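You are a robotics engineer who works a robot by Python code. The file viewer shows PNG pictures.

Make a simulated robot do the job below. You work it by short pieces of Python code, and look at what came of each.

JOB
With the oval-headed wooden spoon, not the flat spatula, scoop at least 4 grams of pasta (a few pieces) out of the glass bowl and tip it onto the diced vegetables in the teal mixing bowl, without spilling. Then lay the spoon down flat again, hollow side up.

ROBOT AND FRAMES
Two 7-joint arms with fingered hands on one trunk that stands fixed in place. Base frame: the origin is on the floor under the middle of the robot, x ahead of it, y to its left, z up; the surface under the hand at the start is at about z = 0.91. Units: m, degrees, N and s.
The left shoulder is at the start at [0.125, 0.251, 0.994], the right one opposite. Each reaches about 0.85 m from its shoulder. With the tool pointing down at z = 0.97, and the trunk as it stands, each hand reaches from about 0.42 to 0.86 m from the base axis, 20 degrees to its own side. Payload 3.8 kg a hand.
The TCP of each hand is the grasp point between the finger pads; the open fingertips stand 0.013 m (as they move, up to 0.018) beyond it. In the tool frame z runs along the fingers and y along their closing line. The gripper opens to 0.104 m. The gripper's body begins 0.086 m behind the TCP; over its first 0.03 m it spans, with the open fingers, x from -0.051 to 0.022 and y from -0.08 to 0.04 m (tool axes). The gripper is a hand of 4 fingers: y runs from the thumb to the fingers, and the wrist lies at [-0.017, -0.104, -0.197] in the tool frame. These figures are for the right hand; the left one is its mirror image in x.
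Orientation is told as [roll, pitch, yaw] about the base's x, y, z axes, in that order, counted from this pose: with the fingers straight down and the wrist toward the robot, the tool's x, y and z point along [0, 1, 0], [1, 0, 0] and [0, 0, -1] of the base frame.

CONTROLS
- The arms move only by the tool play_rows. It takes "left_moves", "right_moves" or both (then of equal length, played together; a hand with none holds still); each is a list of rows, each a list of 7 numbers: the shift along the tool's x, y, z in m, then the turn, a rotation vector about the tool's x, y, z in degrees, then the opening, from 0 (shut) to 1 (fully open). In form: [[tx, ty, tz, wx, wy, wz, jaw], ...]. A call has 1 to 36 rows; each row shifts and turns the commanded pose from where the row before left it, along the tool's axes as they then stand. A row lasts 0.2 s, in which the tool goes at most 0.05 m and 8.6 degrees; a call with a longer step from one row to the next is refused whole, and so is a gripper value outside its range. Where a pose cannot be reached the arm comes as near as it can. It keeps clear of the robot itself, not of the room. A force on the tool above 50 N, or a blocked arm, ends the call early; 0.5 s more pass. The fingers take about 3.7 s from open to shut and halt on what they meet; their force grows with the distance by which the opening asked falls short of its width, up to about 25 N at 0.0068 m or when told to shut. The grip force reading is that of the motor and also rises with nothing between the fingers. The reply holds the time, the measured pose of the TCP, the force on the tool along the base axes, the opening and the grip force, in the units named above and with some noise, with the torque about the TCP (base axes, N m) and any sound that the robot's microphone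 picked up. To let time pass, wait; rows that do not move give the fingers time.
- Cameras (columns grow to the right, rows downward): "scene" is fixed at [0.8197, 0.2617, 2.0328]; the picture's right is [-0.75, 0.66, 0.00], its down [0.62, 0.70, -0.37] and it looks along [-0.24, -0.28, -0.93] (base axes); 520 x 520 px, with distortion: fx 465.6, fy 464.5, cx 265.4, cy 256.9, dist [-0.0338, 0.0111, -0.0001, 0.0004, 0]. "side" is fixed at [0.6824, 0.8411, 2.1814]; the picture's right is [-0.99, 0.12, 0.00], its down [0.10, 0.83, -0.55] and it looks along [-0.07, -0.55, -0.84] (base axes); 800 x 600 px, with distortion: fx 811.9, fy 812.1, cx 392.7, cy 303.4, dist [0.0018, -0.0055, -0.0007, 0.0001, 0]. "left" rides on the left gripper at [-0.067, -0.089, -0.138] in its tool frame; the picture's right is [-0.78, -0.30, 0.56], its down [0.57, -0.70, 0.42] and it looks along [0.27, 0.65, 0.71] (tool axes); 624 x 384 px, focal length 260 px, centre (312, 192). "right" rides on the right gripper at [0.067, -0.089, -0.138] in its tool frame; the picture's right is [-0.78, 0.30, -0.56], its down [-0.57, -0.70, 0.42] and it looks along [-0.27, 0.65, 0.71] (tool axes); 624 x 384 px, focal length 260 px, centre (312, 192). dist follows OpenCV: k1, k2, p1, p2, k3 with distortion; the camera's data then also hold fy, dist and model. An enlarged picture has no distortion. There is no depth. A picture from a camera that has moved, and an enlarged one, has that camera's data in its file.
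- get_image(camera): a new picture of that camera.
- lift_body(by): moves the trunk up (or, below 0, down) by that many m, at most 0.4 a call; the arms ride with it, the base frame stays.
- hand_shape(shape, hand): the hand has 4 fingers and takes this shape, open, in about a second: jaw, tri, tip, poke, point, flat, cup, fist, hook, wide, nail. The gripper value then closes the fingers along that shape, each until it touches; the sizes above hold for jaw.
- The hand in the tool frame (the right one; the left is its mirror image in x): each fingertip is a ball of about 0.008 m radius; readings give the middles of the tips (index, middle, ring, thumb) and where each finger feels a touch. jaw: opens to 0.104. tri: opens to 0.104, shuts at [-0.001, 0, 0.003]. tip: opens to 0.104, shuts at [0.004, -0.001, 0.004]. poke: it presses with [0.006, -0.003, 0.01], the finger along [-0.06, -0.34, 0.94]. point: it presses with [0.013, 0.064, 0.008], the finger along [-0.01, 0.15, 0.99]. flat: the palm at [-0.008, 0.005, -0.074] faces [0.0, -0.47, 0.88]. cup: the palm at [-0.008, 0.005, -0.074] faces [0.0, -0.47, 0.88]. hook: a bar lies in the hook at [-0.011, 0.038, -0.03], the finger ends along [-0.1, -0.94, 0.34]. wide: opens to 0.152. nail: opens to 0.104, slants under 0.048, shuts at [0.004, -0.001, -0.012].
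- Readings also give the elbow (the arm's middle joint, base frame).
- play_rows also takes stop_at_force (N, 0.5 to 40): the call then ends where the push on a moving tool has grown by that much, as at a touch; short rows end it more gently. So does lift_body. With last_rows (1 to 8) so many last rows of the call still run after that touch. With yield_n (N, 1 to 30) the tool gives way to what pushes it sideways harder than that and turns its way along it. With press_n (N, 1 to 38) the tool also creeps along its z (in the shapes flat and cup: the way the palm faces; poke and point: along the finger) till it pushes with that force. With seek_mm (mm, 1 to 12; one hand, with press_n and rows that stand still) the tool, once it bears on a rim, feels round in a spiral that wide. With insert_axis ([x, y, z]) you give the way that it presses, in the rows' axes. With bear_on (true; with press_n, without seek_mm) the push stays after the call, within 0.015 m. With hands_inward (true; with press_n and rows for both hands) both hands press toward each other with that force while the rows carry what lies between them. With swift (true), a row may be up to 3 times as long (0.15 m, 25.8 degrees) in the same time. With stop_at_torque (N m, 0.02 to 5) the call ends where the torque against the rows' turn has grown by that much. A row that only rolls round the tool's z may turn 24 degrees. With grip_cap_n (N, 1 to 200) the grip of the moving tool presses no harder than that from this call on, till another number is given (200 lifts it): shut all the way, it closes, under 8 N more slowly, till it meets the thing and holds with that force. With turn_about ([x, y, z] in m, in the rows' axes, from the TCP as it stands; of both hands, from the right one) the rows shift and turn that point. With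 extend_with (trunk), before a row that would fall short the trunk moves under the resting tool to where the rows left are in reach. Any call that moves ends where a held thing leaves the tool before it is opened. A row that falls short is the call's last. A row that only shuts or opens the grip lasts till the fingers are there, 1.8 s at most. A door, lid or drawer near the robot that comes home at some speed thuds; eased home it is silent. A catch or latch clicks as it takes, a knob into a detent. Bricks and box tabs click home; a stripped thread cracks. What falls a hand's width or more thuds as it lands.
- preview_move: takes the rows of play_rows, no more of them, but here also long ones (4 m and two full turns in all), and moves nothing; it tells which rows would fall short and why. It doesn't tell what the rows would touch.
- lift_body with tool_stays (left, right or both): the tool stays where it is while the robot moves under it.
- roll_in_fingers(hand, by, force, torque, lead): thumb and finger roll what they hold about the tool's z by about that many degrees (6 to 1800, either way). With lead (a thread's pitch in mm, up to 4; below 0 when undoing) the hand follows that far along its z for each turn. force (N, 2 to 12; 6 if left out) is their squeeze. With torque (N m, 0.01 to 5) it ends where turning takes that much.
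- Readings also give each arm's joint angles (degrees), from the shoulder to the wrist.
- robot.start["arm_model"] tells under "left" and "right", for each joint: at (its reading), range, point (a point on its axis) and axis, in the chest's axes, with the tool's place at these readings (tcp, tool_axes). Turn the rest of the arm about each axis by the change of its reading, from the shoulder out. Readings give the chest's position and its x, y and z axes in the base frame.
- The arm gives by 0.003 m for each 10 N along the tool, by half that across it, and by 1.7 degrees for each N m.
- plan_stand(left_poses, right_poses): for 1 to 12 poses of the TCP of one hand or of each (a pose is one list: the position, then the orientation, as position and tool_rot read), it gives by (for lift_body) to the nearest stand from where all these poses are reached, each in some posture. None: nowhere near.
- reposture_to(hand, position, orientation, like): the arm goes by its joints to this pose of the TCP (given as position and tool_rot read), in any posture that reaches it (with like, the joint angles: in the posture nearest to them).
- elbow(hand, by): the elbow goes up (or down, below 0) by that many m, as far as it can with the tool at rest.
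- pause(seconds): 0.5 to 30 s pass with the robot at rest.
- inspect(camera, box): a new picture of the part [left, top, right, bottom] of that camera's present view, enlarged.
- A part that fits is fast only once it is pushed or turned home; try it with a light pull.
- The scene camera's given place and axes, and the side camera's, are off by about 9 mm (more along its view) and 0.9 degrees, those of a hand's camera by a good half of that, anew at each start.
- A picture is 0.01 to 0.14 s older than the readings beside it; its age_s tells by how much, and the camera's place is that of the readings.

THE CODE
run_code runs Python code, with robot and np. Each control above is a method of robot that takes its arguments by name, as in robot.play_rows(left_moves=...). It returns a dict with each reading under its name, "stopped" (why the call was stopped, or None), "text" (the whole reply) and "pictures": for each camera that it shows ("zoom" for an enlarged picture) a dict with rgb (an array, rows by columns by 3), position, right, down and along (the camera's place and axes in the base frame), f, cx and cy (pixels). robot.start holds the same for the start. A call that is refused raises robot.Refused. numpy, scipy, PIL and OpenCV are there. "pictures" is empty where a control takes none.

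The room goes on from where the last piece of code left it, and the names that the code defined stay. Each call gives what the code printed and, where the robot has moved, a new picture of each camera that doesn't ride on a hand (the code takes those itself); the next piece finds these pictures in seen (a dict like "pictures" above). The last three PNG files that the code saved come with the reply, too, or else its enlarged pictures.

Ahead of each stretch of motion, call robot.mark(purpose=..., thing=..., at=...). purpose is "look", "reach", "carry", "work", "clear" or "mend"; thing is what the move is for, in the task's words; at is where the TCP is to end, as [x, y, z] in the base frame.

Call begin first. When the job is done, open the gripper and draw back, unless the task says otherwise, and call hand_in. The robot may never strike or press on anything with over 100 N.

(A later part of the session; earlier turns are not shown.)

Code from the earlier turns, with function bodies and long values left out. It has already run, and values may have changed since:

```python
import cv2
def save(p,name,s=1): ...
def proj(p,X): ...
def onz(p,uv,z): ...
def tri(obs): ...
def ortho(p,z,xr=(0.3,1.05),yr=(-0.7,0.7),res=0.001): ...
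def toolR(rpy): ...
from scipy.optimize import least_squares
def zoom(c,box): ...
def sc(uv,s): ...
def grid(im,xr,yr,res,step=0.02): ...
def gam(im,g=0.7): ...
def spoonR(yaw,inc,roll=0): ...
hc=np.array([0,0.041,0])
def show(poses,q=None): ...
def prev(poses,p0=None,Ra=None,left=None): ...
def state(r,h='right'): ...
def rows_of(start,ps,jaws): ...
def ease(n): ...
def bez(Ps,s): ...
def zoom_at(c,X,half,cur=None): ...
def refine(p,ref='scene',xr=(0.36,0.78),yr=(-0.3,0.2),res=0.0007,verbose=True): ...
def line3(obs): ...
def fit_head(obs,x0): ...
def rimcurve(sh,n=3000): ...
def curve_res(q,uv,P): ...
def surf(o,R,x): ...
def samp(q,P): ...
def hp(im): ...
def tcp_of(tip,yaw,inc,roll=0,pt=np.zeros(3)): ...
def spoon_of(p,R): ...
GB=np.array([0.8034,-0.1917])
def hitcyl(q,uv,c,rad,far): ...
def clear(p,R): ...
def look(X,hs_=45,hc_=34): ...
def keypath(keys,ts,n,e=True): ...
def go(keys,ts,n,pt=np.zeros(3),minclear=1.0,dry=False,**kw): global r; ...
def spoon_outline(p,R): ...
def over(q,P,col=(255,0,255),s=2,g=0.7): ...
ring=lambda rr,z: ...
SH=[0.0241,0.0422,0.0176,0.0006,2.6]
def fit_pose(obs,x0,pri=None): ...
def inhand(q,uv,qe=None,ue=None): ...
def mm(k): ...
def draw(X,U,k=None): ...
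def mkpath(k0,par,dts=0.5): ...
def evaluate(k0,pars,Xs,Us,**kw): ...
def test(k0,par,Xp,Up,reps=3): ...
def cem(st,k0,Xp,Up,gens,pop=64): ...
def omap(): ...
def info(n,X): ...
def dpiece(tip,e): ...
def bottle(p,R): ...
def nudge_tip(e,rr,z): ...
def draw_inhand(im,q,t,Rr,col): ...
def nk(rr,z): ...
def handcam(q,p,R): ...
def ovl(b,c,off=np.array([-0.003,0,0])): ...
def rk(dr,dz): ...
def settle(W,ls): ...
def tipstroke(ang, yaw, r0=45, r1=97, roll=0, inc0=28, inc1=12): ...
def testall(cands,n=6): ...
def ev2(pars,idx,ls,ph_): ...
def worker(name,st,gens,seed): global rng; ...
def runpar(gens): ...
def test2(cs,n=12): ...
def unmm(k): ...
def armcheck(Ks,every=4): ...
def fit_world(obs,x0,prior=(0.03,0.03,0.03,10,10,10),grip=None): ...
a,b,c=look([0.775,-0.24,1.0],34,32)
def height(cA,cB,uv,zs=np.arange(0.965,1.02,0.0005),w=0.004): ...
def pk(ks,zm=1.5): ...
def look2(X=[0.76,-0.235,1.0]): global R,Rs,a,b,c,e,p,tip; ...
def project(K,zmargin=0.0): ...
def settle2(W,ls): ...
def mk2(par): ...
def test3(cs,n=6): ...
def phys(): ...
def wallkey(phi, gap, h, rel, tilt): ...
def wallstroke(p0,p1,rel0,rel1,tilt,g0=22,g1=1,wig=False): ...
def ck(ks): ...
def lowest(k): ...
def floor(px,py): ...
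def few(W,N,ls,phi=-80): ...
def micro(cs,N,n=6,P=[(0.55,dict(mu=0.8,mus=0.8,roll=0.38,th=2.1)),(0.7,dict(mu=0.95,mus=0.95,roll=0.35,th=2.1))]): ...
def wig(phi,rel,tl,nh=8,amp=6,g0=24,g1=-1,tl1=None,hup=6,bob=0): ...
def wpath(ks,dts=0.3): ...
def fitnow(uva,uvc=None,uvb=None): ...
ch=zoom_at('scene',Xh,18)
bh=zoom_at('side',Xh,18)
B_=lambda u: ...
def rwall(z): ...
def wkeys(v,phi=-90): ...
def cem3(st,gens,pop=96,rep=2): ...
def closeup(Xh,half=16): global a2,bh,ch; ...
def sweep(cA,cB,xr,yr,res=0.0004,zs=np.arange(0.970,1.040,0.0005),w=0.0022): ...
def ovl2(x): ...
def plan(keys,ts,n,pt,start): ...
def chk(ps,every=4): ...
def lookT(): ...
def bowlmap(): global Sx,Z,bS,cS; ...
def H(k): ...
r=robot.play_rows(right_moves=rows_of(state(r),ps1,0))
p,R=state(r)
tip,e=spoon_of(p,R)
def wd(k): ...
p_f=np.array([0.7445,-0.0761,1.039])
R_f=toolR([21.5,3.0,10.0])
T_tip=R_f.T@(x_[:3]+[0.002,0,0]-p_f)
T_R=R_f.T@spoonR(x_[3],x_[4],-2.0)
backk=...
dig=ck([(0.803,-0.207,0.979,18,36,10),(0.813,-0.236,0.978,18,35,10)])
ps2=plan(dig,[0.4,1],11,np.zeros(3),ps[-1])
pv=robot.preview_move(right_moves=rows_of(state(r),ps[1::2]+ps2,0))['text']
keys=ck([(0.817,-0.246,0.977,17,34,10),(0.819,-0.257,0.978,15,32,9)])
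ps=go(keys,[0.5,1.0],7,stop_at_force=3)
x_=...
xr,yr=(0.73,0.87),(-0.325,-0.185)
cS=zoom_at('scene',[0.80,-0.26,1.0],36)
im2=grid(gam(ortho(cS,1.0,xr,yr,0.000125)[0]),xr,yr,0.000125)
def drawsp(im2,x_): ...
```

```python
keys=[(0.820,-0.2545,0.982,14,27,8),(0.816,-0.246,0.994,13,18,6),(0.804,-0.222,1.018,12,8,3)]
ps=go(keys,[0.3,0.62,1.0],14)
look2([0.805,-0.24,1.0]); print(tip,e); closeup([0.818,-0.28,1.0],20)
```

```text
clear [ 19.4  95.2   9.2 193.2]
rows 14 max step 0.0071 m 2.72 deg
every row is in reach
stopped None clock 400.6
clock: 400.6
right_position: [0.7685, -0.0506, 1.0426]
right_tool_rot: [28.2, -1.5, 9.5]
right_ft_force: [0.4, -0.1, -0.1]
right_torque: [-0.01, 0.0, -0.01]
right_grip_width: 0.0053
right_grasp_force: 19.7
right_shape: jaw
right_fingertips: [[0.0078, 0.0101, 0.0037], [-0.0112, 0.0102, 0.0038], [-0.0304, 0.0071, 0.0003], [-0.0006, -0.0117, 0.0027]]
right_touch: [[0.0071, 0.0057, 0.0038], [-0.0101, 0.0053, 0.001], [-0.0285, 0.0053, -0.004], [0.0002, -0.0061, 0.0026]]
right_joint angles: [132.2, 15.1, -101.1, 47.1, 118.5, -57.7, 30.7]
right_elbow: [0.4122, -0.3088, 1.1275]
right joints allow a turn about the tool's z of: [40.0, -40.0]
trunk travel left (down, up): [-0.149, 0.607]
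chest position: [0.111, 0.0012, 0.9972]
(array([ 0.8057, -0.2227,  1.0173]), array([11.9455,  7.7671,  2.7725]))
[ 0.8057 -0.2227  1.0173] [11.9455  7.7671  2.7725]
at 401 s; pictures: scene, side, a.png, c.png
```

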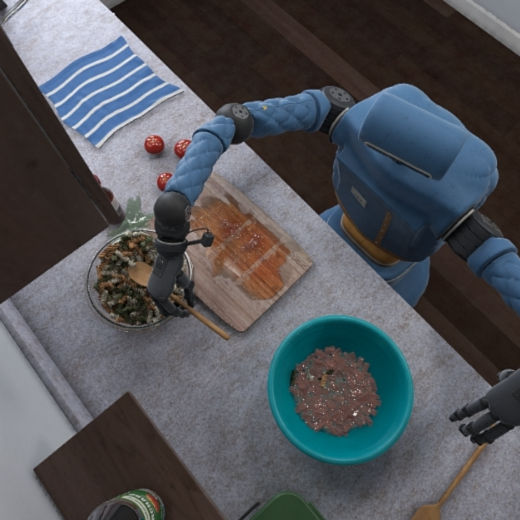

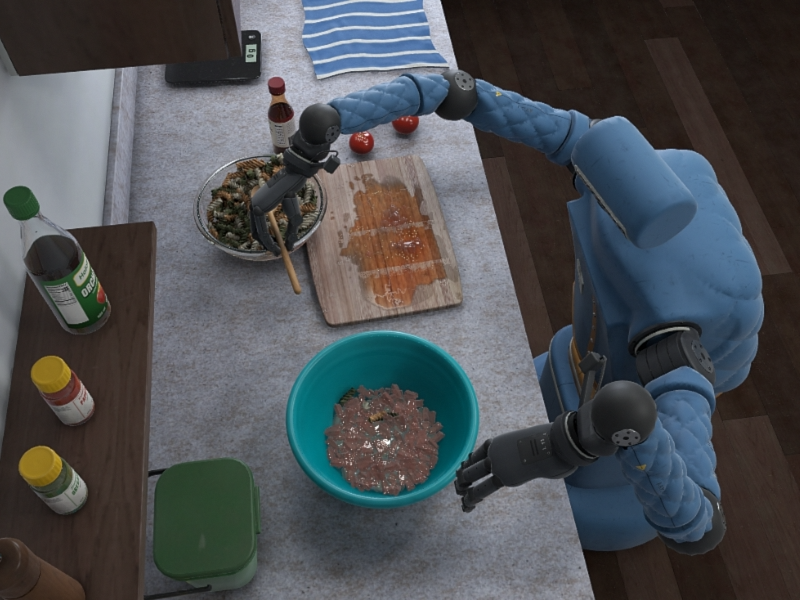

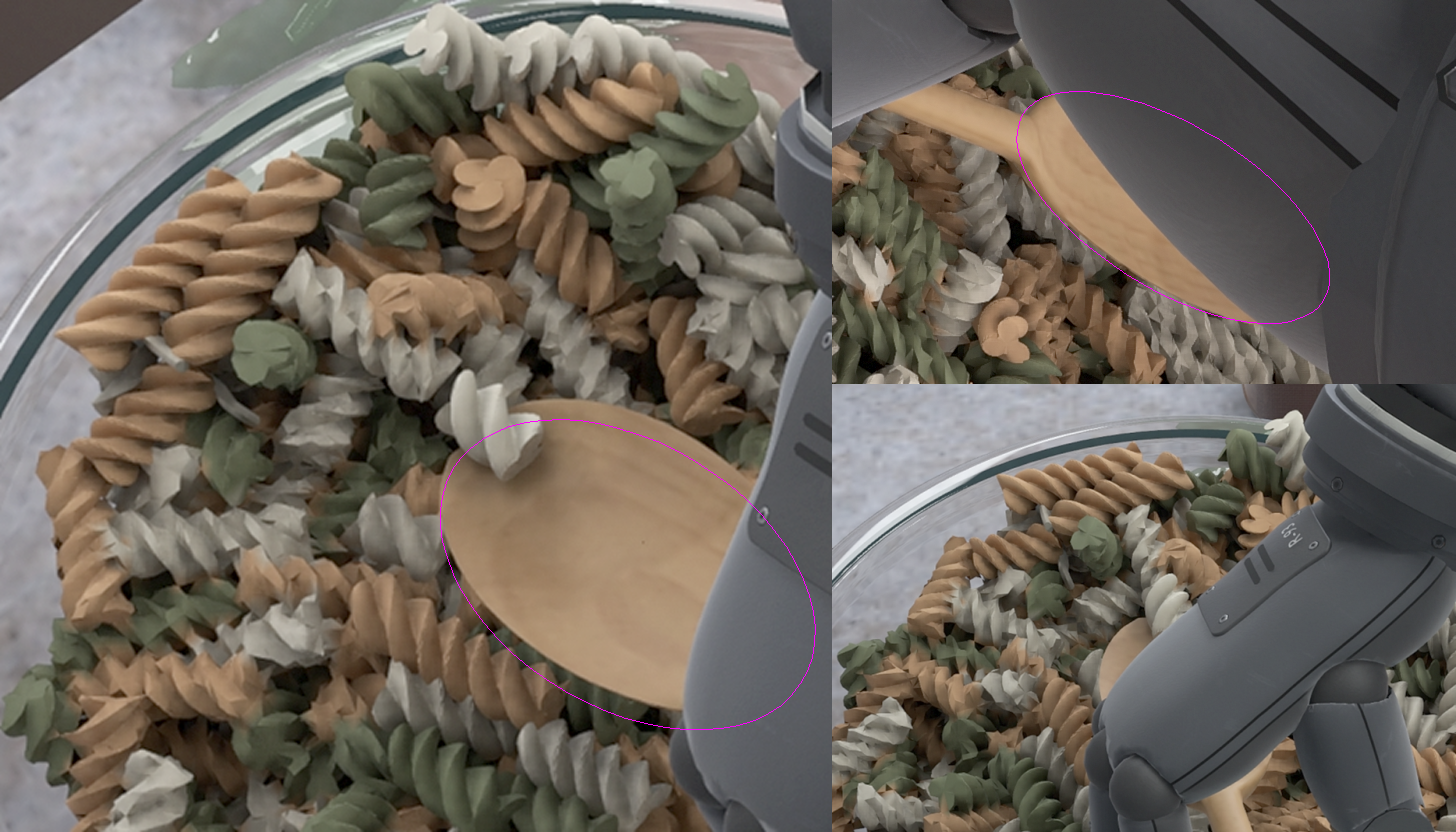

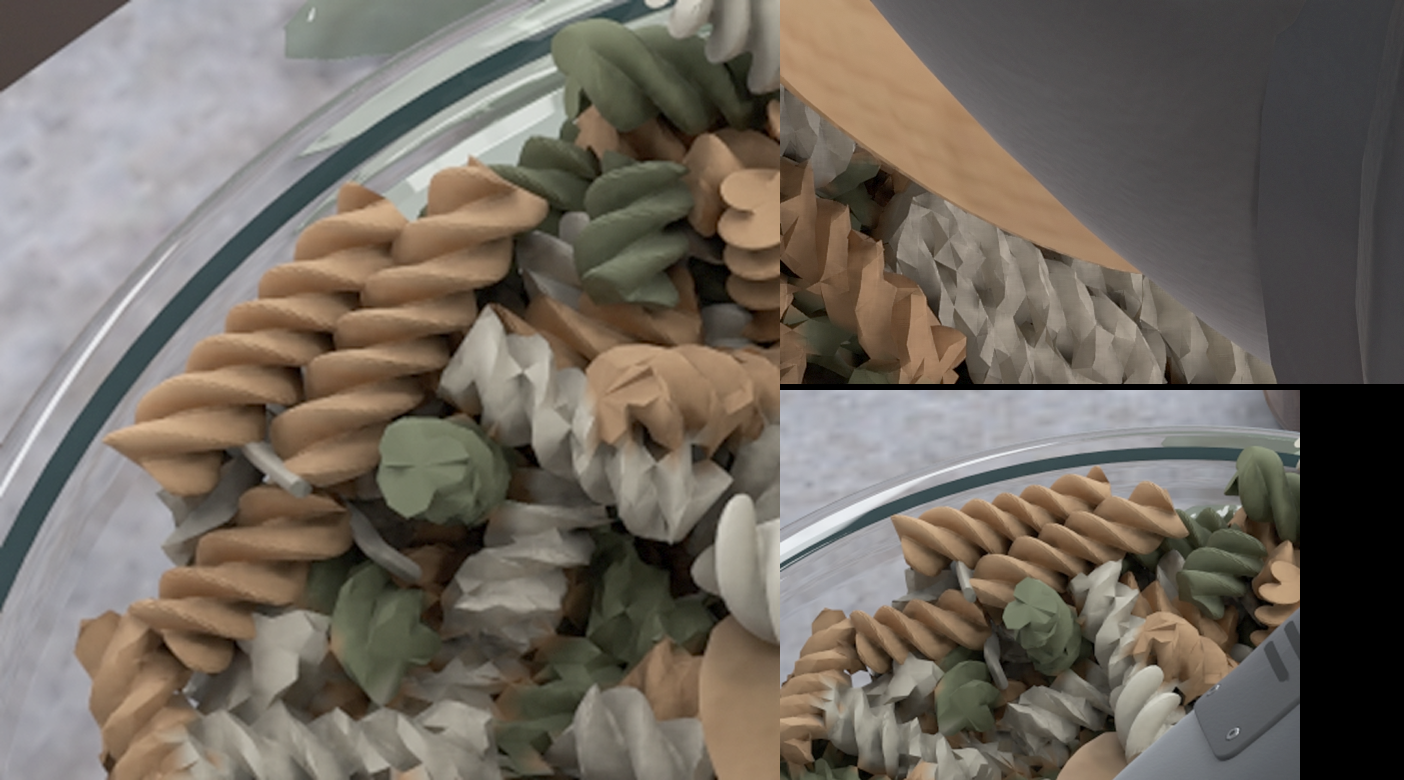

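```python
for uv in [(350,230),(300,300),(250,360),(190,430),(480,210),(410,320),(340,420)]:
    s_,X_=height(ch,bh,sc(uv,1.5),zs=np.arange(0.985,1.03,0.0005),w=0.003); print(uv,round(s_,2),X_.round(4),'r',np.hypot(*(X_[:2]-GB)).round(4))
for yw in (-15,-30,-45,-60):
    d=np.array([np.sin(np.radians(yw)),-np.cos(np.radians(yw))]); e0=np.array([0.732,-0.212]); s0=e0-0.055*d
    for rl in (0,6):
        ks=ck([(*s0,0.99,yw,35,rl),(*(e0-0.035*d),0.978,yw,35,rl),(*e0,0.98,yw,30,rl),(*e0,1.0,yw,14,rl),(*(e0-0.02*d),1.035,yw,2,rl)])
        ps=plan(ks,[0.3,0.4,0.6,0.8,1],30,np.zeros(3),state(r))
        print(yw,rl,[float(wd(k)) for k in ks],np.array([clear(*x) for x in ps]).min(0)[[0,2]],robot.preview_move(right_moves=rows_of(state(r),ps,0))['text'].split('\n')[0][:150])
```

```text
(350, 230) 0.93 [ 0.8101 -0.3     1.01  ] r 0.1085
(300, 300) 0.91 [ 0.8198 -0.2969  1.009 ] r 0.1064
(250, 360) 0.93 [ 0.8288 -0.2945  1.0085] r 0.1059
(190, 430) 0.94 [ 0.8394 -0.2913  1.009 ] r 0.106
(480, 210) 0.93 [ 0.7966 -0.2919  1.01  ] r 0.1004
(410, 320) 0.91 [ 0.8113 -0.286   1.009 ] r 0.0946
(340, 420) 0.92 [ 0.825  -0.2817  1.007 ] r 0.0925
rows 30 max step 0.0124 m 4.89 deg
-15 0 [0.562, 0.55, 0.545, 0.572, 0.607] [13.2  4.9] every row is in reach
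rows 30 max step 0.0124 m 5.07 deg
-15 6 [0.545, 0.533, 0.527, 0.554, 0.589] [12.   5.7] every row is in reach
rows 30 max step 0.0160 m 6.39 deg
-30 0 [0.582, 0.565, 0.556, 0.597, 0.645] [16.3  6.7] right hand would fall short: row 28, 29 (row 28: the arm is stretched; short by 0.004 m and 1.0 degrees; no clear posture reaches the last pose from h
rows 30 max step 0.0160 m 6.60 deg
-30 6 [0.571, 0.554, 0.543, 0.582, 0.629] [16.4  7.6] every row is in reach
rows 30 max step 0.0210 m 8.08 deg
-45 0 [0.607, 0.587, 0.574, 0.625, 0.681] [18.4 10.9] right hand would fall short: row 24, 25, 26, 27, 28, 29, 30 (row 24: the arm is stretched; short by 0.004 m and 2.0 degrees; no clear posture reaches 
rows 30 max step 0.0210 m 8.31 deg
-45 6 [0.6, 0.58, 0.566, 0.615, 0.67] [18.4 12. ] right hand would fall short: row 25, 26, 27, 28, 29, 30 (row 25: the arm is stretched; short by 0.004 m and 2.0 degrees; no clear posture reaches the 
rows 30 max step 0.0266 m 9.86 deg
-60 0 [0.633, 0.611, 0.597, 0.653, 0.715] [19.5 12.8] right hand would fall short: row 3, 4, 5, 6, 7, 8, 9, 10, 21, 22, 23, 24, 25, 26, 27, 28, 29, 30 (row 3: the arm is stretched; short by 0.006 m and 2.
rows 30 max step 0.0266 m 10.10 deg
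-60 6 [0.632, 0.61, 0.594, 0.648, 0.708] [19.5 13.9] right hand would fall short: row 4, 5, 6, 7, 8, 9, 10, 21, 22, 23, 24, 25, 26, 27, 28, 29, 30 (row 4: the arm is stretched; short by 0.008 m and 3.0 d
at 401 s; pictures: scene, side
```

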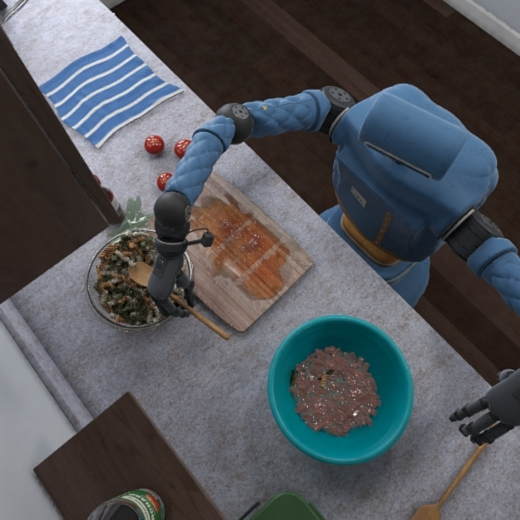

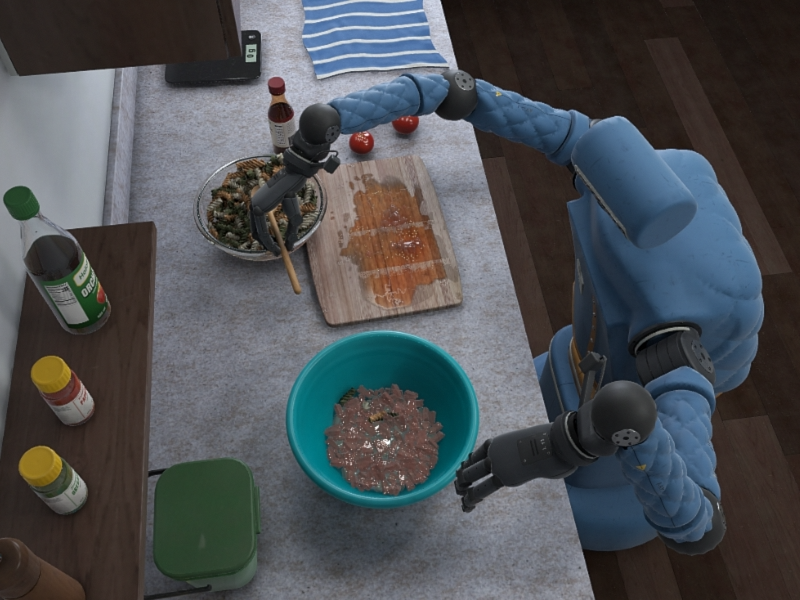

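```python
kA=ck([(0.798,-0.165,1.022,-1,25,3),(0.792,-0.122,0.994,-13,46,4)])
kB=ck([(0.787,-0.140,0.973,-14,46,4),(0.781,-0.160,0.9655,-15,42,3),(0.774,-0.181,0.9655,-16,37,3)])
psA=plan(kA,[0.5,1],14,np.zeros(3),state(r)); psB=plan(kB,[0.36,0.68,1],15,np.zeros(3),psA[-1])
print([float(wd(k)) for k in kA+kB]); print([tuple(map(float,clear(*x)[[0,2]])) for x in (psA+psB)[1::2]])
print(robot.preview_move(right_moves=rows_of(state(r),psA+psB,0))['text'][:300]); chk(psA+psB,5)
```

```text
[0.614, 0.583, 0.569, 0.567, 0.565]
[(26.2, 19.2), (34.3, 37.8), (39.6, 58.6), (39.6, 77.2), (30.6, 86.2), (19.5, 87.6), (11.3, 85.8), (10.0, 78.5), (9.8, 68.4), (13.0, 59.2), (16.4, 49.2), (18.4, 41.2), (21.0, 34.9), (22.5, 29.8)]
rows 29 max step 0.0128 m 4.12 deg
every row is in reach
right fingertips at the last pose, as now bent (base frame): [[0.825, -0.042, 1.078], [0.821, -0.052, 1.062], [0.815, -0.064, 1.048], [0.802, -0.04, 1.072]]
4 tcp [ 0.791 -0.016  1.08 ] el [ 0.421 -0.252  1.122] wr [ 0.686 -0.154  1.22 ] err 0.0 0.0 [117.3 177. ] [130   5 -99  31 121 -56  36]
9 tcp [0.815 0.002 1.117] el [ 0.419 -0.266  1.125] wr [ 0.679 -0.148  1.212] err 0.0 0.0 [182.2 184.2] [ 131    8 -101   38  120  -42   57]
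14 tcp [ 0.821 -0.004  1.12 ] el [ 0.412 -0.302  1.132] wr [ 0.666 -0.153  1.182] err 0.0 0.0 [202.6 192.5] [ 134   14 -110   52  114  -25   79]
19 tcp [ 0.818 -0.022  1.101] el [ 0.406 -0.322  1.135] wr [ 0.661 -0.168  1.164] err 0.0 0.0 [203.8 197.9] [ 135   17 -114   59  111  -21   85]
24 tcp [ 0.816 -0.037  1.082] el [ 0.404 -0.327  1.137] wr [ 0.66  -0.175  1.163] err 0.0 0.0 [197.6 203.9] [ 136   18 -115   60  111  -25   83]
at 401 s; pictures: scene, side
```

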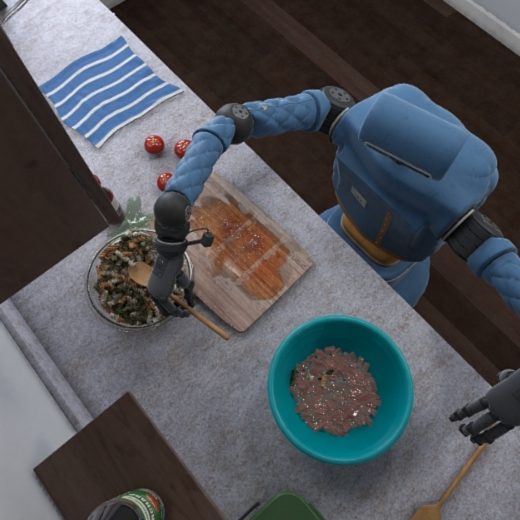

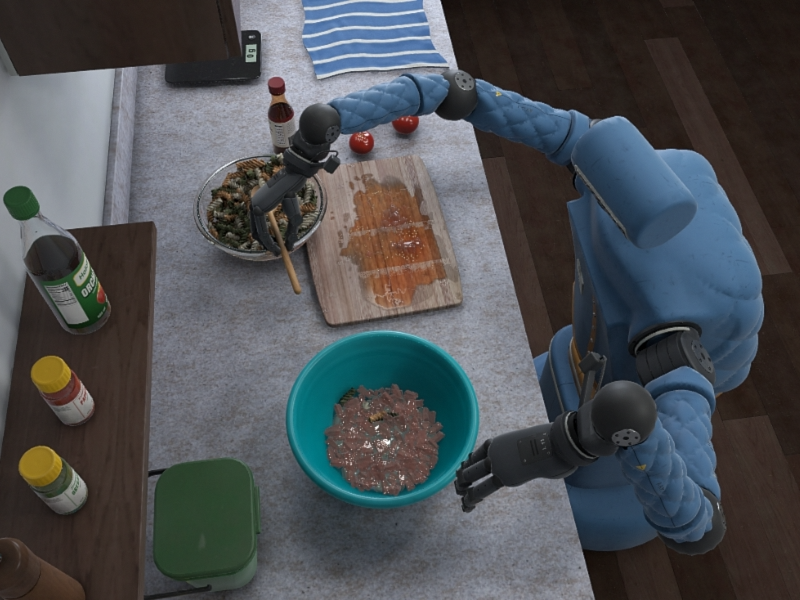

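```python
kA=ck([(0.798,-0.165,1.014,-1,25,4),(0.792,-0.122,0.994,-13,46,4)])
pe,_=tcp_of(kB[-1][:3],*kB[-1][3:]); robot.mark(purpose='work',thing='pasta in the glass bowl',at=[float(v) for v in pe])
ps=go(kA,[0.5,1],13,minclear=5)
if r['stopped'] is None and np.linalg.norm(state(r)[0]-ps[-1][0])<0.008:
    ps=go(kB[:2],[0.53,1],10,stop_at_force=3.5,minclear=5)
look2([0.78,-0.165,0.99]); print(tip,e)
```

```text
clear [ 11.3  95.3  11.6 174.1]
rows 13 max step 0.0129 m 4.41 deg
every row is in reach
stopped None clock 403.7
clock: 403.7
right_position: [0.8194, -0.0024, 1.1229]
right_tool_rot: [66.5, -0.4, -16.9]
right_ft_force: [-0.4, -0.5, -0.6]
right_torque: [-0.01, -0.01, 0.02]
right_grip_width: 0.0053
right_grasp_force: 20.4
right_shape: jaw
right_fingertips: [[0.0078, 0.0101, 0.0037], [-0.0112, 0.0102, 0.0038], [-0.0304, 0.0071, 0.0003], [-0.0006, -0.0117, 0.0027]]
right_touch: [[0.0063, 0.0047, 0.0045], [-0.0102, 0.0047, 0.0009], [-0.0291, 0.0049, -0.0046], [0.0012, -0.0057, 0.0021]]
right_joint angles: [136.1, 15.1, -111.1, 55.5, 113.1, -24.6, 82.6]
right_elbow: [0.4065, -0.3074, 1.1438]
right joints allow a turn about the tool's z of: [30.0, -30.0]
trunk travel left (down, up): [-0.149, 0.607]
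chest position: [0.1102, 0.0006, 0.9964]
(array([ 0.792 , -0.1218,  0.9939]), array([-13.2845,  46.0659,   3.8373]))
clear [  9.5 198.8  42.3 192. ]
rows 10 max step 0.0061 m 1.11 deg
every row is in reach
stopped None clock 406.4
clock: 406.4
right_position: [0.8177, -0.0327, 1.0861]
right_tool_rot: [62.3, 0.0, -17.6]
right_ft_force: [0.3, 0.7, -0.2]
right_torque: [-0.01, 0.0, 0.04]
right_grip_width: 0.0053
right_grasp_force: 20.0
right_shape: jaw
right_fingertips: [[0.0078, 0.0101, 0.0037], [-0.0112, 0.0102, 0.0038], [-0.0304, 0.0071, 0.0003], [-0.0004, -0.0112, 0.0025]]
right_touch: [[0.007, 0.0045, 0.0042], [-0.0095, 0.0048, 0.001], [-0.0276, 0.0063, -0.007], [0.0014, -0.0059, 0.0019]]
right_joint angles: [136.3, 19.5, -114.1, 61.5, 109.6, -24.7, 84.2]
right_elbow: [0.4025, -0.3336, 1.1371]
right joints allow a turn about the tool's z of: [40.0, -30.0]
trunk travel left (down, up): [-0.149, 0.607]
chest position: [0.1101, 0.0006, 0.9964]
(array([ 0.7852, -0.1602,  0.9663]), array([-14.6179,  41.8958,   2.9469]))
[ 0.7852 -0.1602  0.9663] [-14.6179  41.8958   2.9469]
at 407 s; pictures: scene, side, a.png
```

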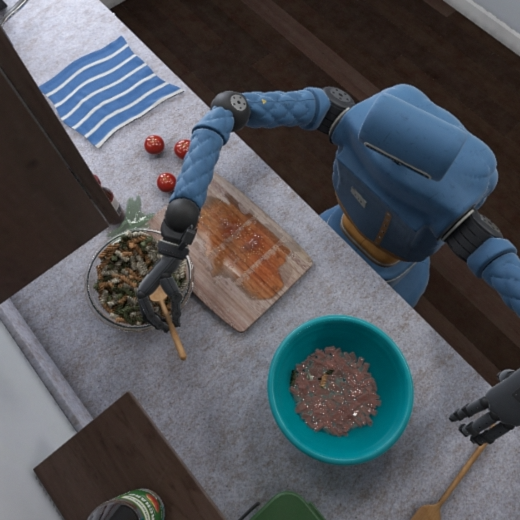

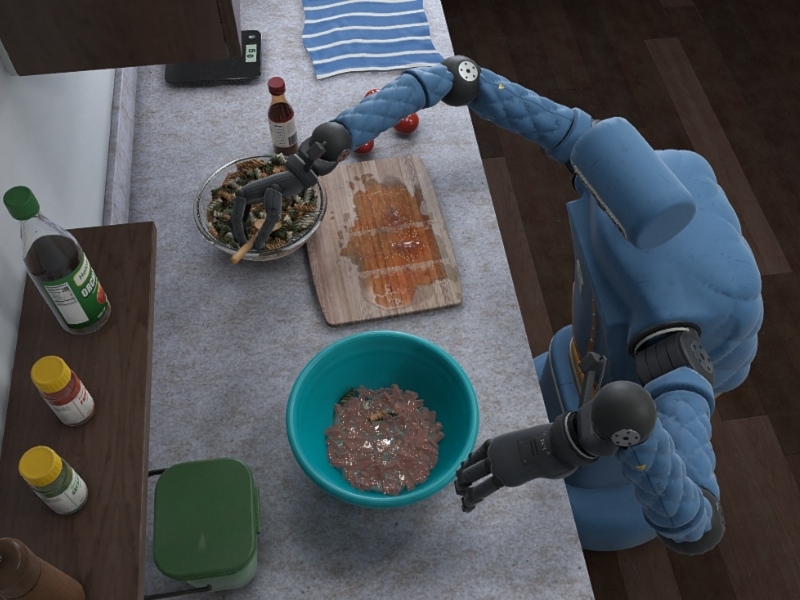

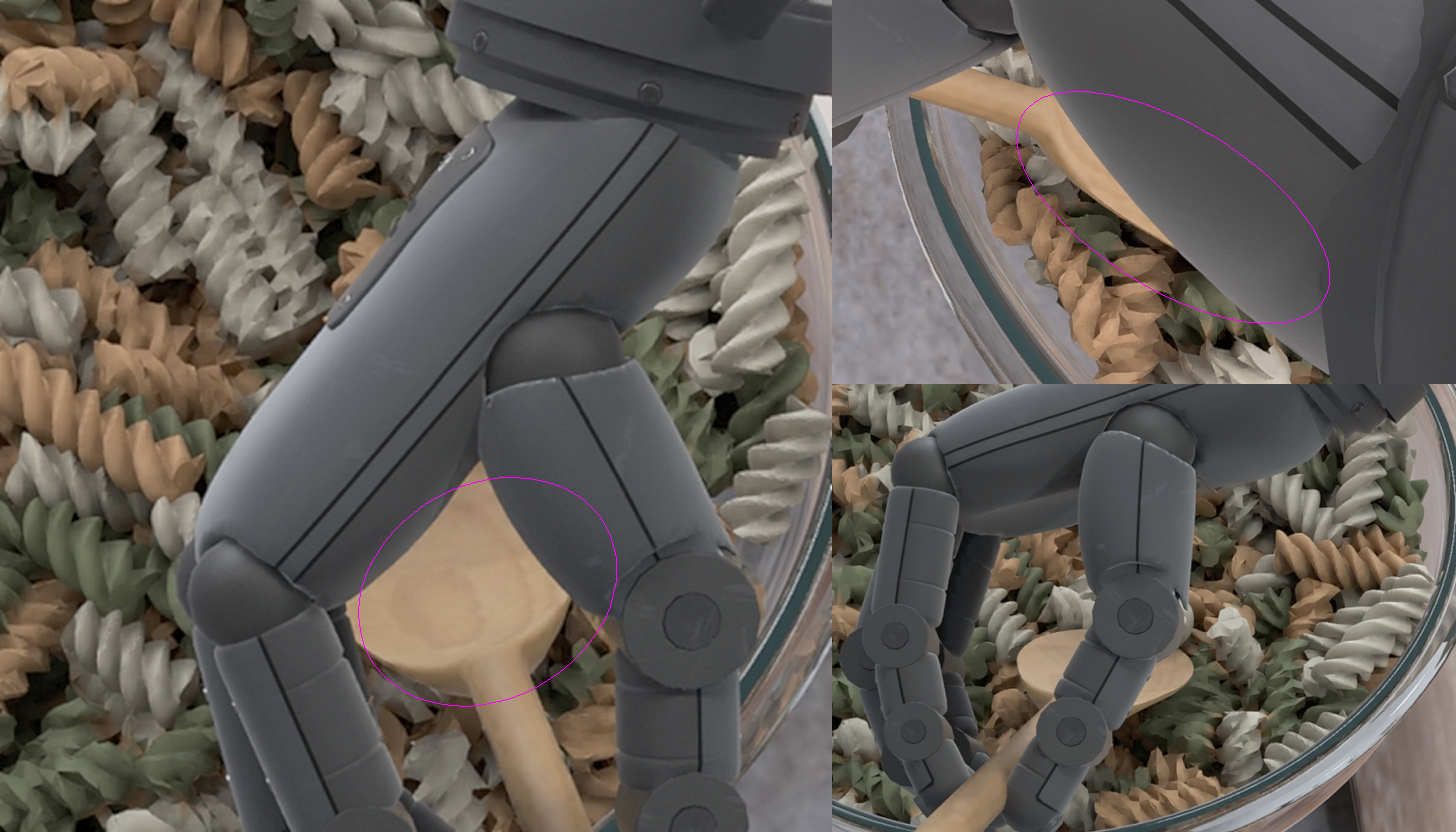

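```python
x_=fitnow([(1050,115),(1065,150),(1100,190),(1140,223),(1172,246)],[(350,610),(368,648),(410,670),(450,673),(530,640),(565,598)],[(1018,662),(1035,638),(1075,629),(1185,652),(1194,668),(1180,690),(1030,688)])
print(tip,e); ovl2(x_)
g1=zoom_at('side',p,30); g2=zoom_at('scene',p,24); g3=zoom('right',[270,190,430,289])
A=np.zeros((984,1424,3),np.uint8); A[:600,:800]=gam(g1['rgb'])[:600,:800]; A[:520,800:1320]=gam(g2['rgb']); A[600:,800:]=gam(g3['rgb'])[:384,:624]; save(A,'b.png')
```

```text
true [  0.7843  -0.1746   0.9757 -13.6042  36.2951   4.9996] 8.5 lowest [ 0.7824 -0.1692  0.9705]
[ 0.7852 -0.1602  0.9663] [-14.6179  41.8958   2.9469]
at 410 s; pictures: a.png, b.png
```

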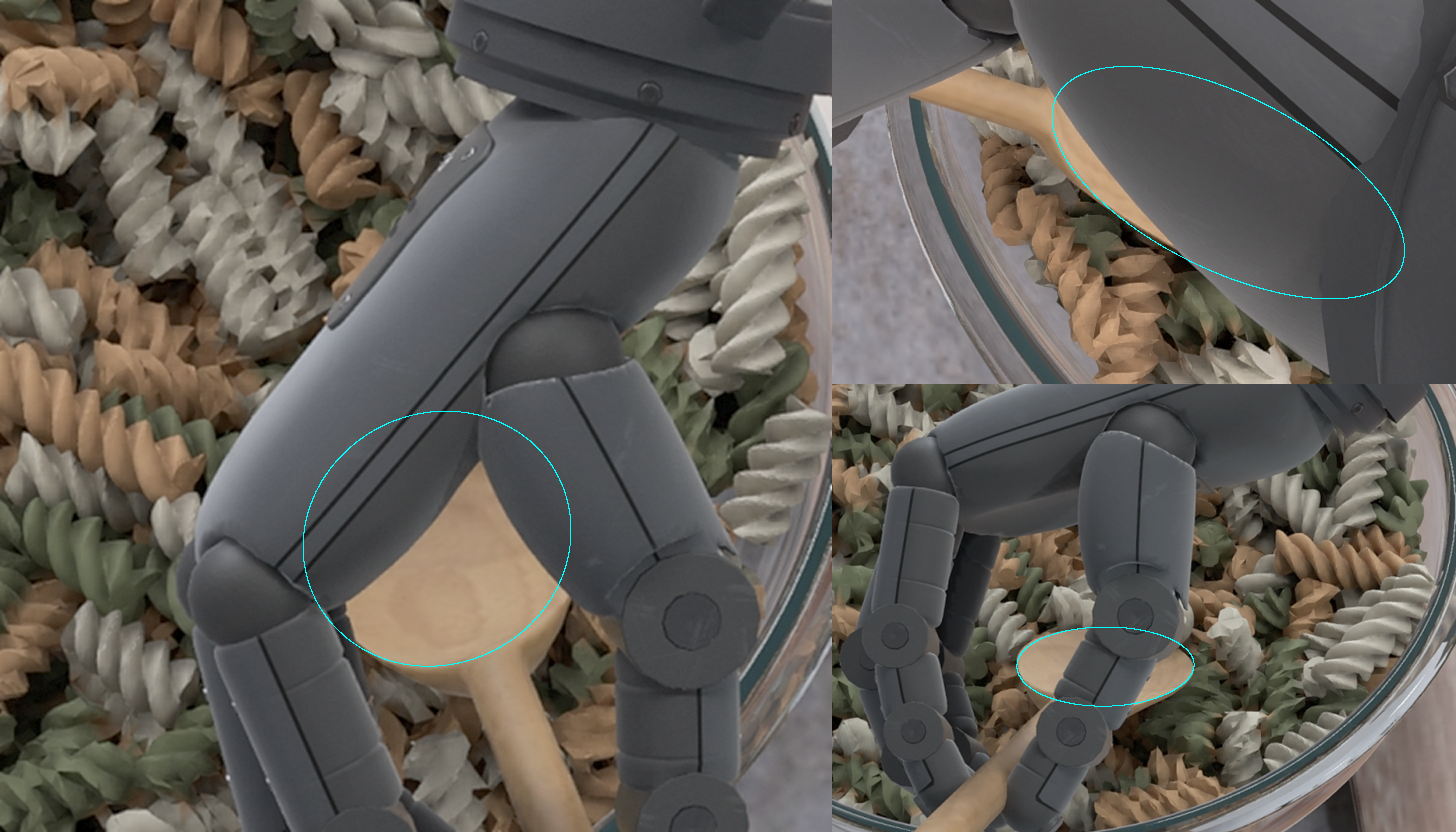

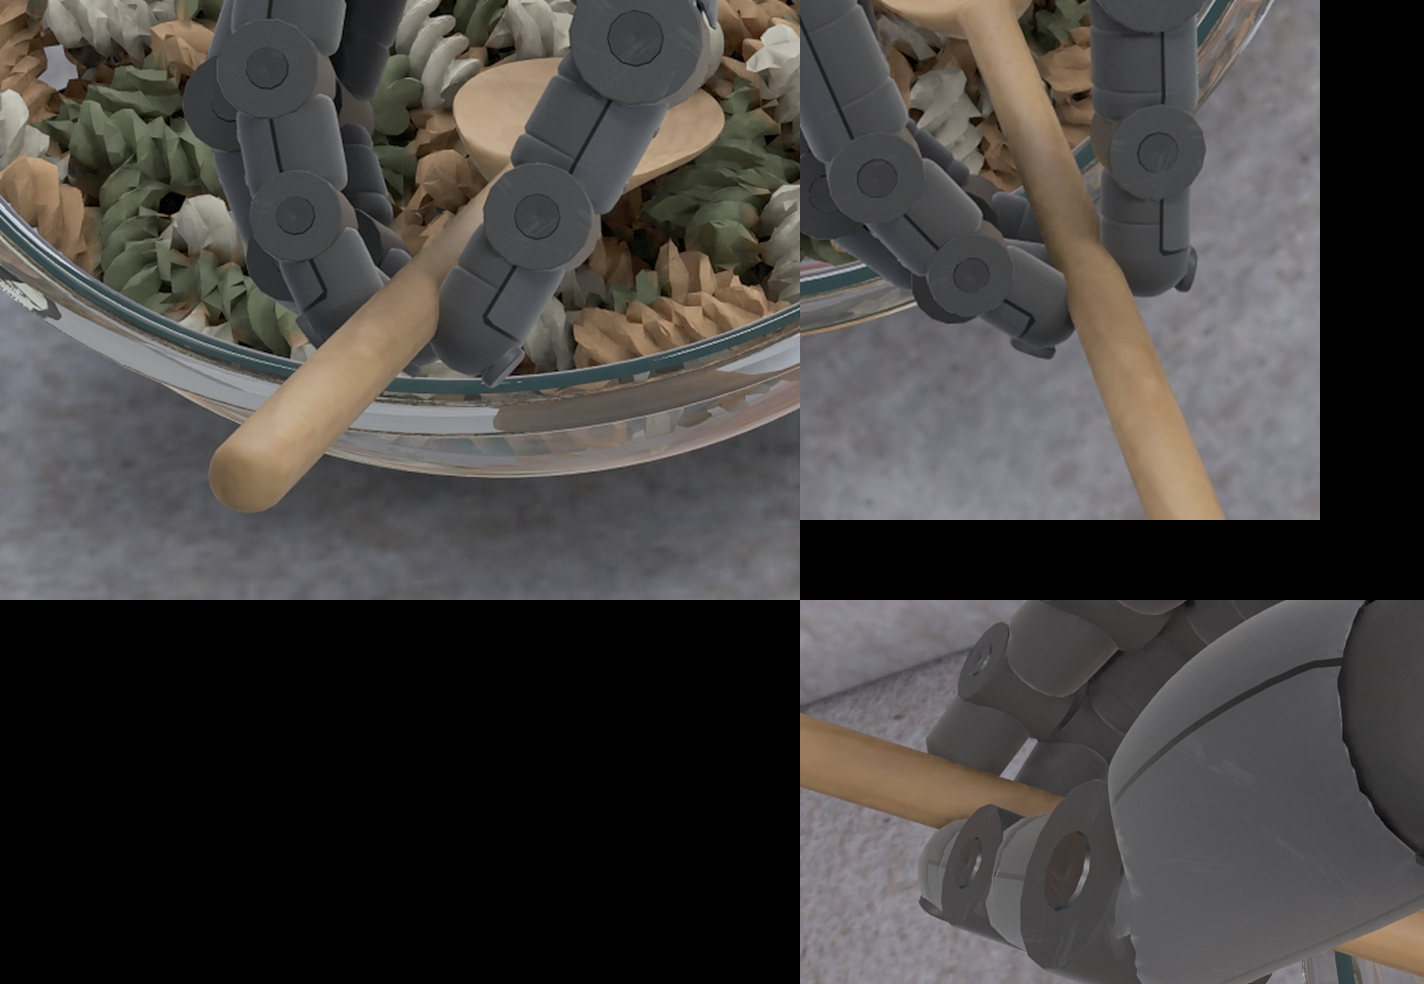

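```python
x_=fitnow([(1048,112),(1068,150),(1102,188),(1140,221),(1172,244)],[(350,608),(378,640),(430,655),(500,641),(548,608)],[(1018,662),(1035,638),(1075,629),(1185,652),(1194,668)])
ovl2(x_)
```

```text
true [  0.7842  -0.1735   0.9776 -12.934   38.1951   4.5731] 7.2 lowest [ 0.7822 -0.168   0.9726]
at 410 s; pictures: a.png
```

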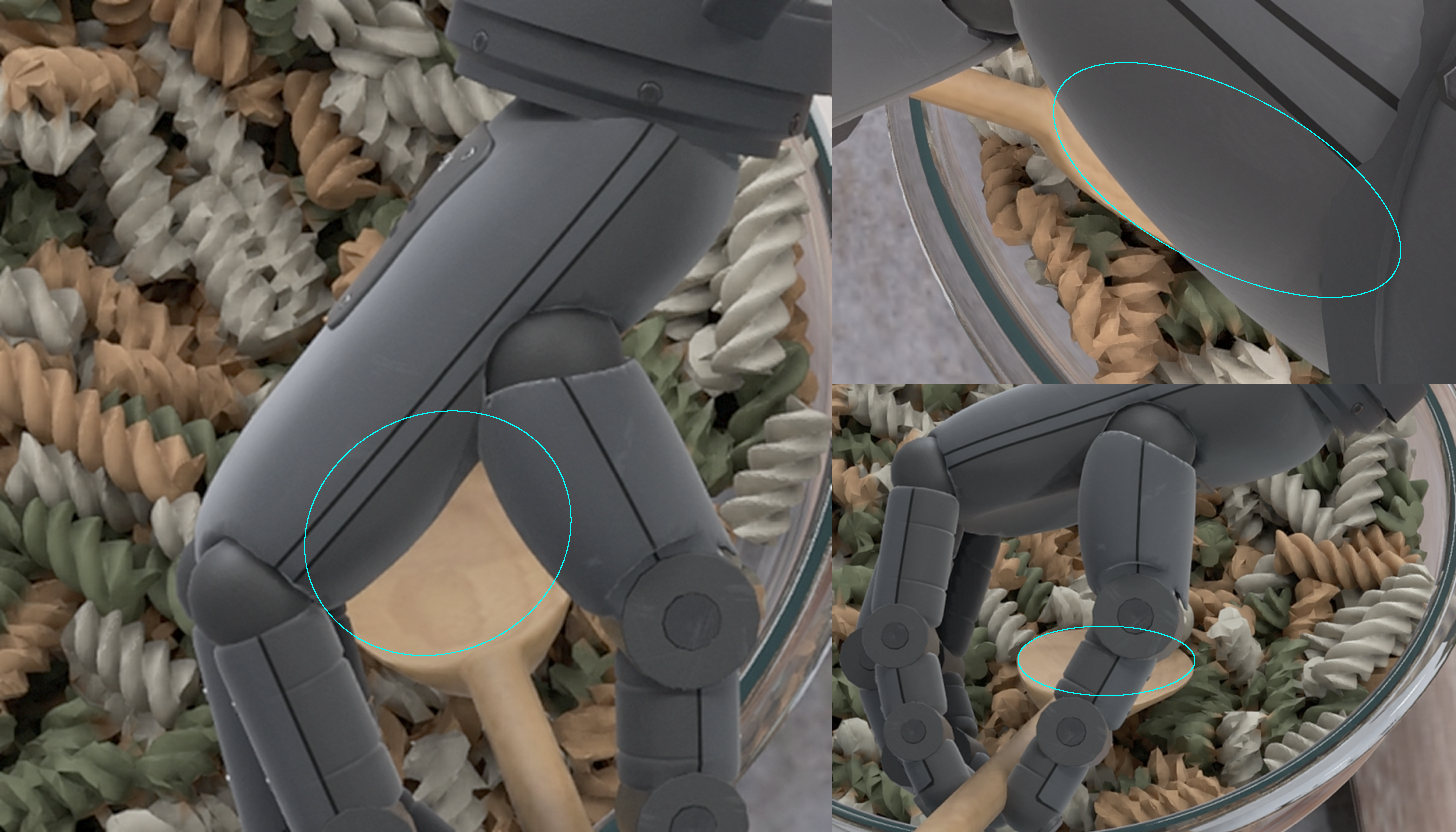

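```python
def fitgrip(uva=None,uvc=None,uvb=None):
    qh=handcam(a,p,R); qh['position']=qh['position']-[0.002,0,0]; obs=[]
    if uva is not None: obs.append((qh,np.array(uva,float)-[832,0]))
    if uvc is not None: obs.append((c,sc(uvc,1.6)))
    if uvb is not None: obs.append((b,sc(np.array(uvb,float)-[832,384],0.78)))
    g=p+R@[0,0,0.0015]-[0.002,0,0]; gs=(np.array([0,0,0.0015])-T_tip)@T_R
    def mk(v): Rr=spoonR(*v[:3]); return np.r_[g-Rr@(gs+[0,v[3]*1e-3,0]),v[:3]]
    def f(v):
        x=mk(v); P=x[:3]+(rimcurve(SH)+[0,0.0405,0])@spoonR(*x[3:]).T
        return np.concatenate([curve_res(q,np.array(uv,float),P)/0.0007 for q,uv in obs]+[(v-np.r_[e,0])/[10,10,2,1.5]])
    s=least_squares(f,np.r_[e,0.]); x=mk(s.x); print('true',x.round(4),'slide',s.x[3].round(1),np.abs(s.fun).max().round(1)); return x
x_=fitgrip([(1068,150),(1102,188),(1140,221),(1172,244)],None,[(1018,662),(1035,638),(1075,629),(1185,652),(1194,668)])
T_tip=R.T@(x_[:3]+[0.002,0,0]-p); T_R=R.T@spoonR(*x_[3:]); print(T_tip)
keys=ck([(0.775,-0.186,0.980,-20,36,3),(0.758,-0.204,0.9795,-28,35,3)])
ps=go(keys,[0.45,1],11,stop_at_force=3.5,minclear=5)
look2([0.75,-0.215,0.99]); print(tip,e)
```

```text
true [  0.7856  -0.1757   0.9755 -12.1966  36.715    3.2792] slide 5.5 3.7
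[-0.1655  0.0146 -0.0774]
clear [ 27.5 193.1  40.1 204.6]
rows 11 max step 0.0048 m 1.81 deg
every row is in reach
stopped None clock 416.2
clock: 416.2
right_position: [0.8277, -0.0715, 1.0863]
right_tool_rot: [60.5, -0.1, -33.9]
right_ft_force: [0.6, -0.2, 0.3]
right_torque: [-0.02, -0.07, 0.04]
right_grip_width: 0.0039
right_grasp_force: 20.3
right_shape: jaw
right_fingertips: [[0.0078, 0.0101, 0.0037], [-0.0112, 0.0102, 0.0038], [-0.0304, 0.0071, 0.0003], [-0.001, -0.0121, 0.0027]]
right_touch: [[0.0072, 0.005, 0.0043], [-0.0111, 0.0058, 0.0013], [-0.029, 0.0064, -0.0074], [0.0001, -0.0058, 0.0012]]
right_joint angles: [143.5, 18.3, -124.2, 67.8, 84.4, -29.2, 121.8]
right_elbow: [0.3859, -0.3314, 1.1684]
right joints allow a turn about the tool's z of: [50.0, -100.0]
trunk travel left (down, up): [-0.149, 0.607]
chest position: [0.1112, 0.0001, 0.9959]
(array([ 0.7569, -0.2032,  0.9804]), array([-28.548 ,  34.9135,   3.194 ]))
[ 0.7569 -0.2032  0.9804] [-28.548   34.9135   3.194 ]
at 416 s; pictures: scene, side, a.png
```

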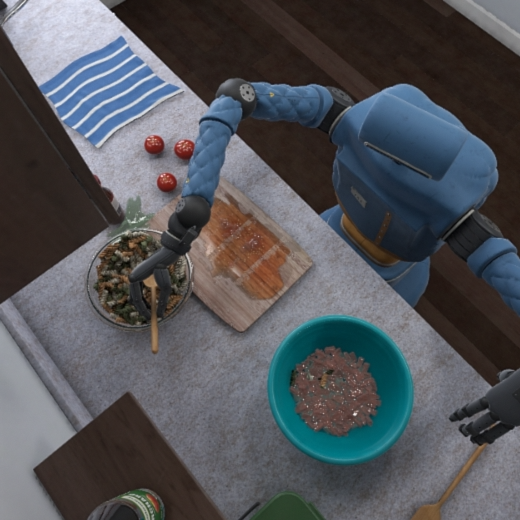

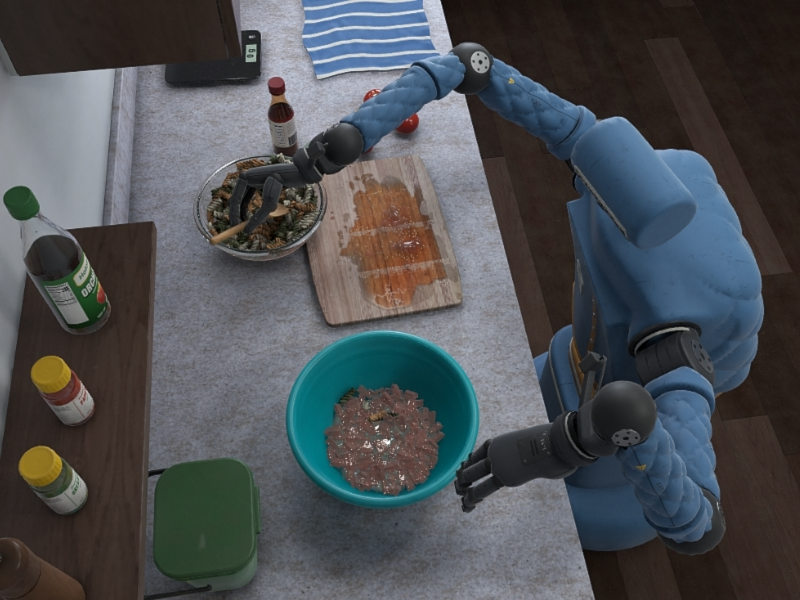

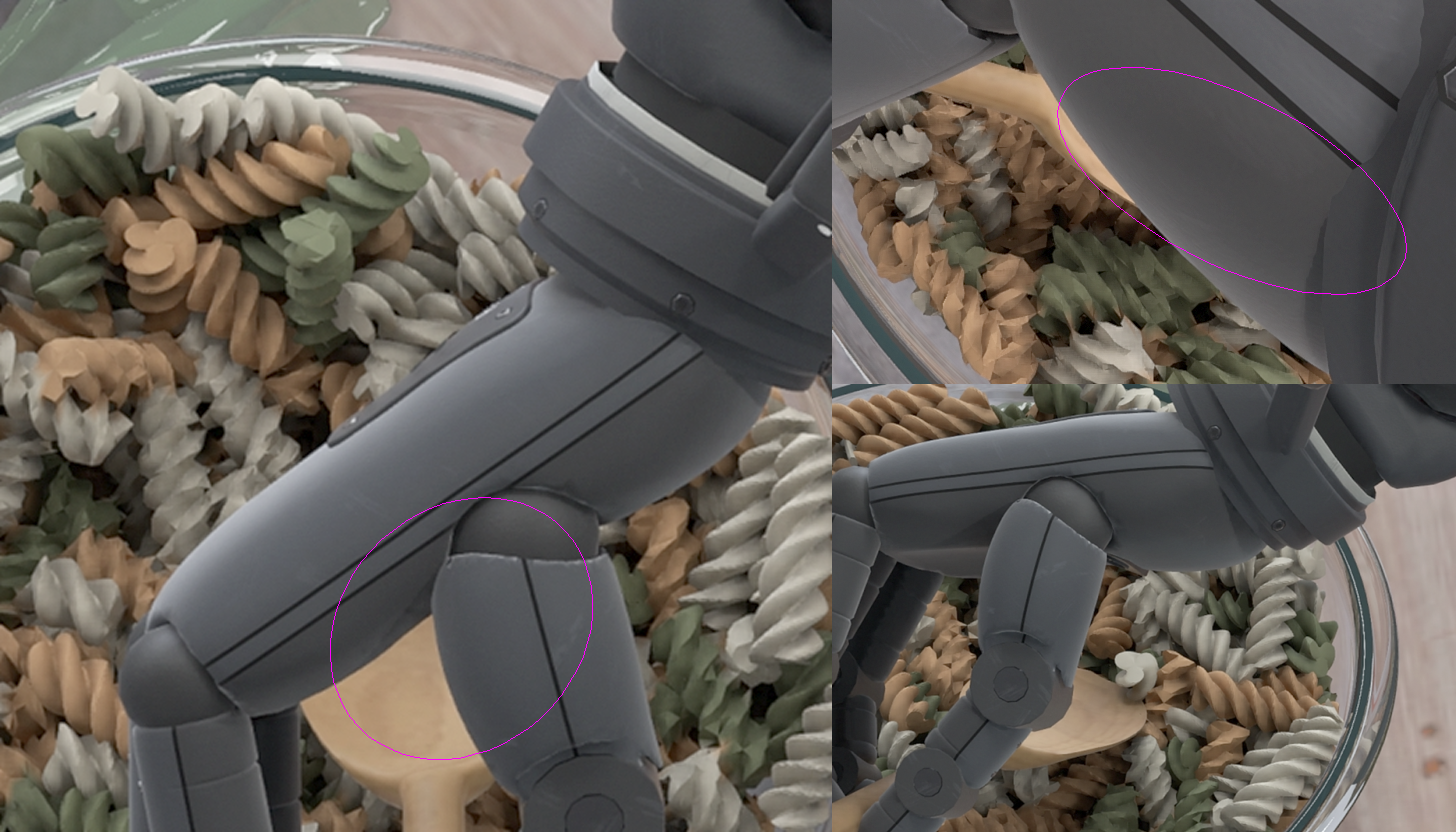

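```python
keys=ck([(0.746,-0.213,0.979,-32,34,3),(0.736,-0.222,0.9795,-34,32,3)])
ps=go(keys,[0.5,1],8,stop_at_force=3,minclear=5)
look2([0.735,-0.225,0.995]); print(tip,e)
b3=zoom_at('side',[0.735,-0.215,0.99],22); save(cv2.resize(gam(b3['rgb']),None,fx=1.3,fy=1.3,interpolation=cv2.INTER_CUBIC),'b.png')
```

```text
clear [ 44.8 240.3  41.7 236.8]
rows 8 max step 0.0038 m 0.98 deg
every row is in reach
stopped None clock 421.8
clock: 421.8
right_position: [0.8241, -0.0942, 1.0781]
right_tool_rot: [57.7, -0.3, -38.9]
right_ft_force: [0.9, 0.2, 0.3]
right_torque: [0.02, -0.04, 0.02]
right_grip_width: 0.004
right_grasp_force: 19.9
right_shape: jaw
right_fingertips: [[0.0078, 0.0101, 0.0037], [-0.0112, 0.0102, 0.0038], [-0.0305, 0.0073, -0.0002], [0.0001, -0.0113, 0.0034]]
right_touch: [[0.0066, 0.0045, 0.0042], [-0.011, 0.0047, 0.0013], [-0.0291, 0.0074, -0.0081], [0.0015, -0.0061, 0.0037]]
right_joint angles: [143.8, 20.1, -122.9, 71.2, 77.7, -36.1, 127.6]
right_elbow: [0.3826, -0.3359, 1.1689]
right joints allow a turn about the tool's z of: [50.0, -110.0]
trunk travel left (down, up): [-0.149, 0.607]
chest position: [0.1109, 0.0001, 0.9962]
(array([ 0.7392, -0.2234,  0.9796]), array([-33.5981,  32.1071,   3.121 ]))
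[ 0.7392 -0.2234  0.9796] [-33.5981  32.1071   3.121 ]
at 423 s; pictures: scene, side, a.png, b.png
```

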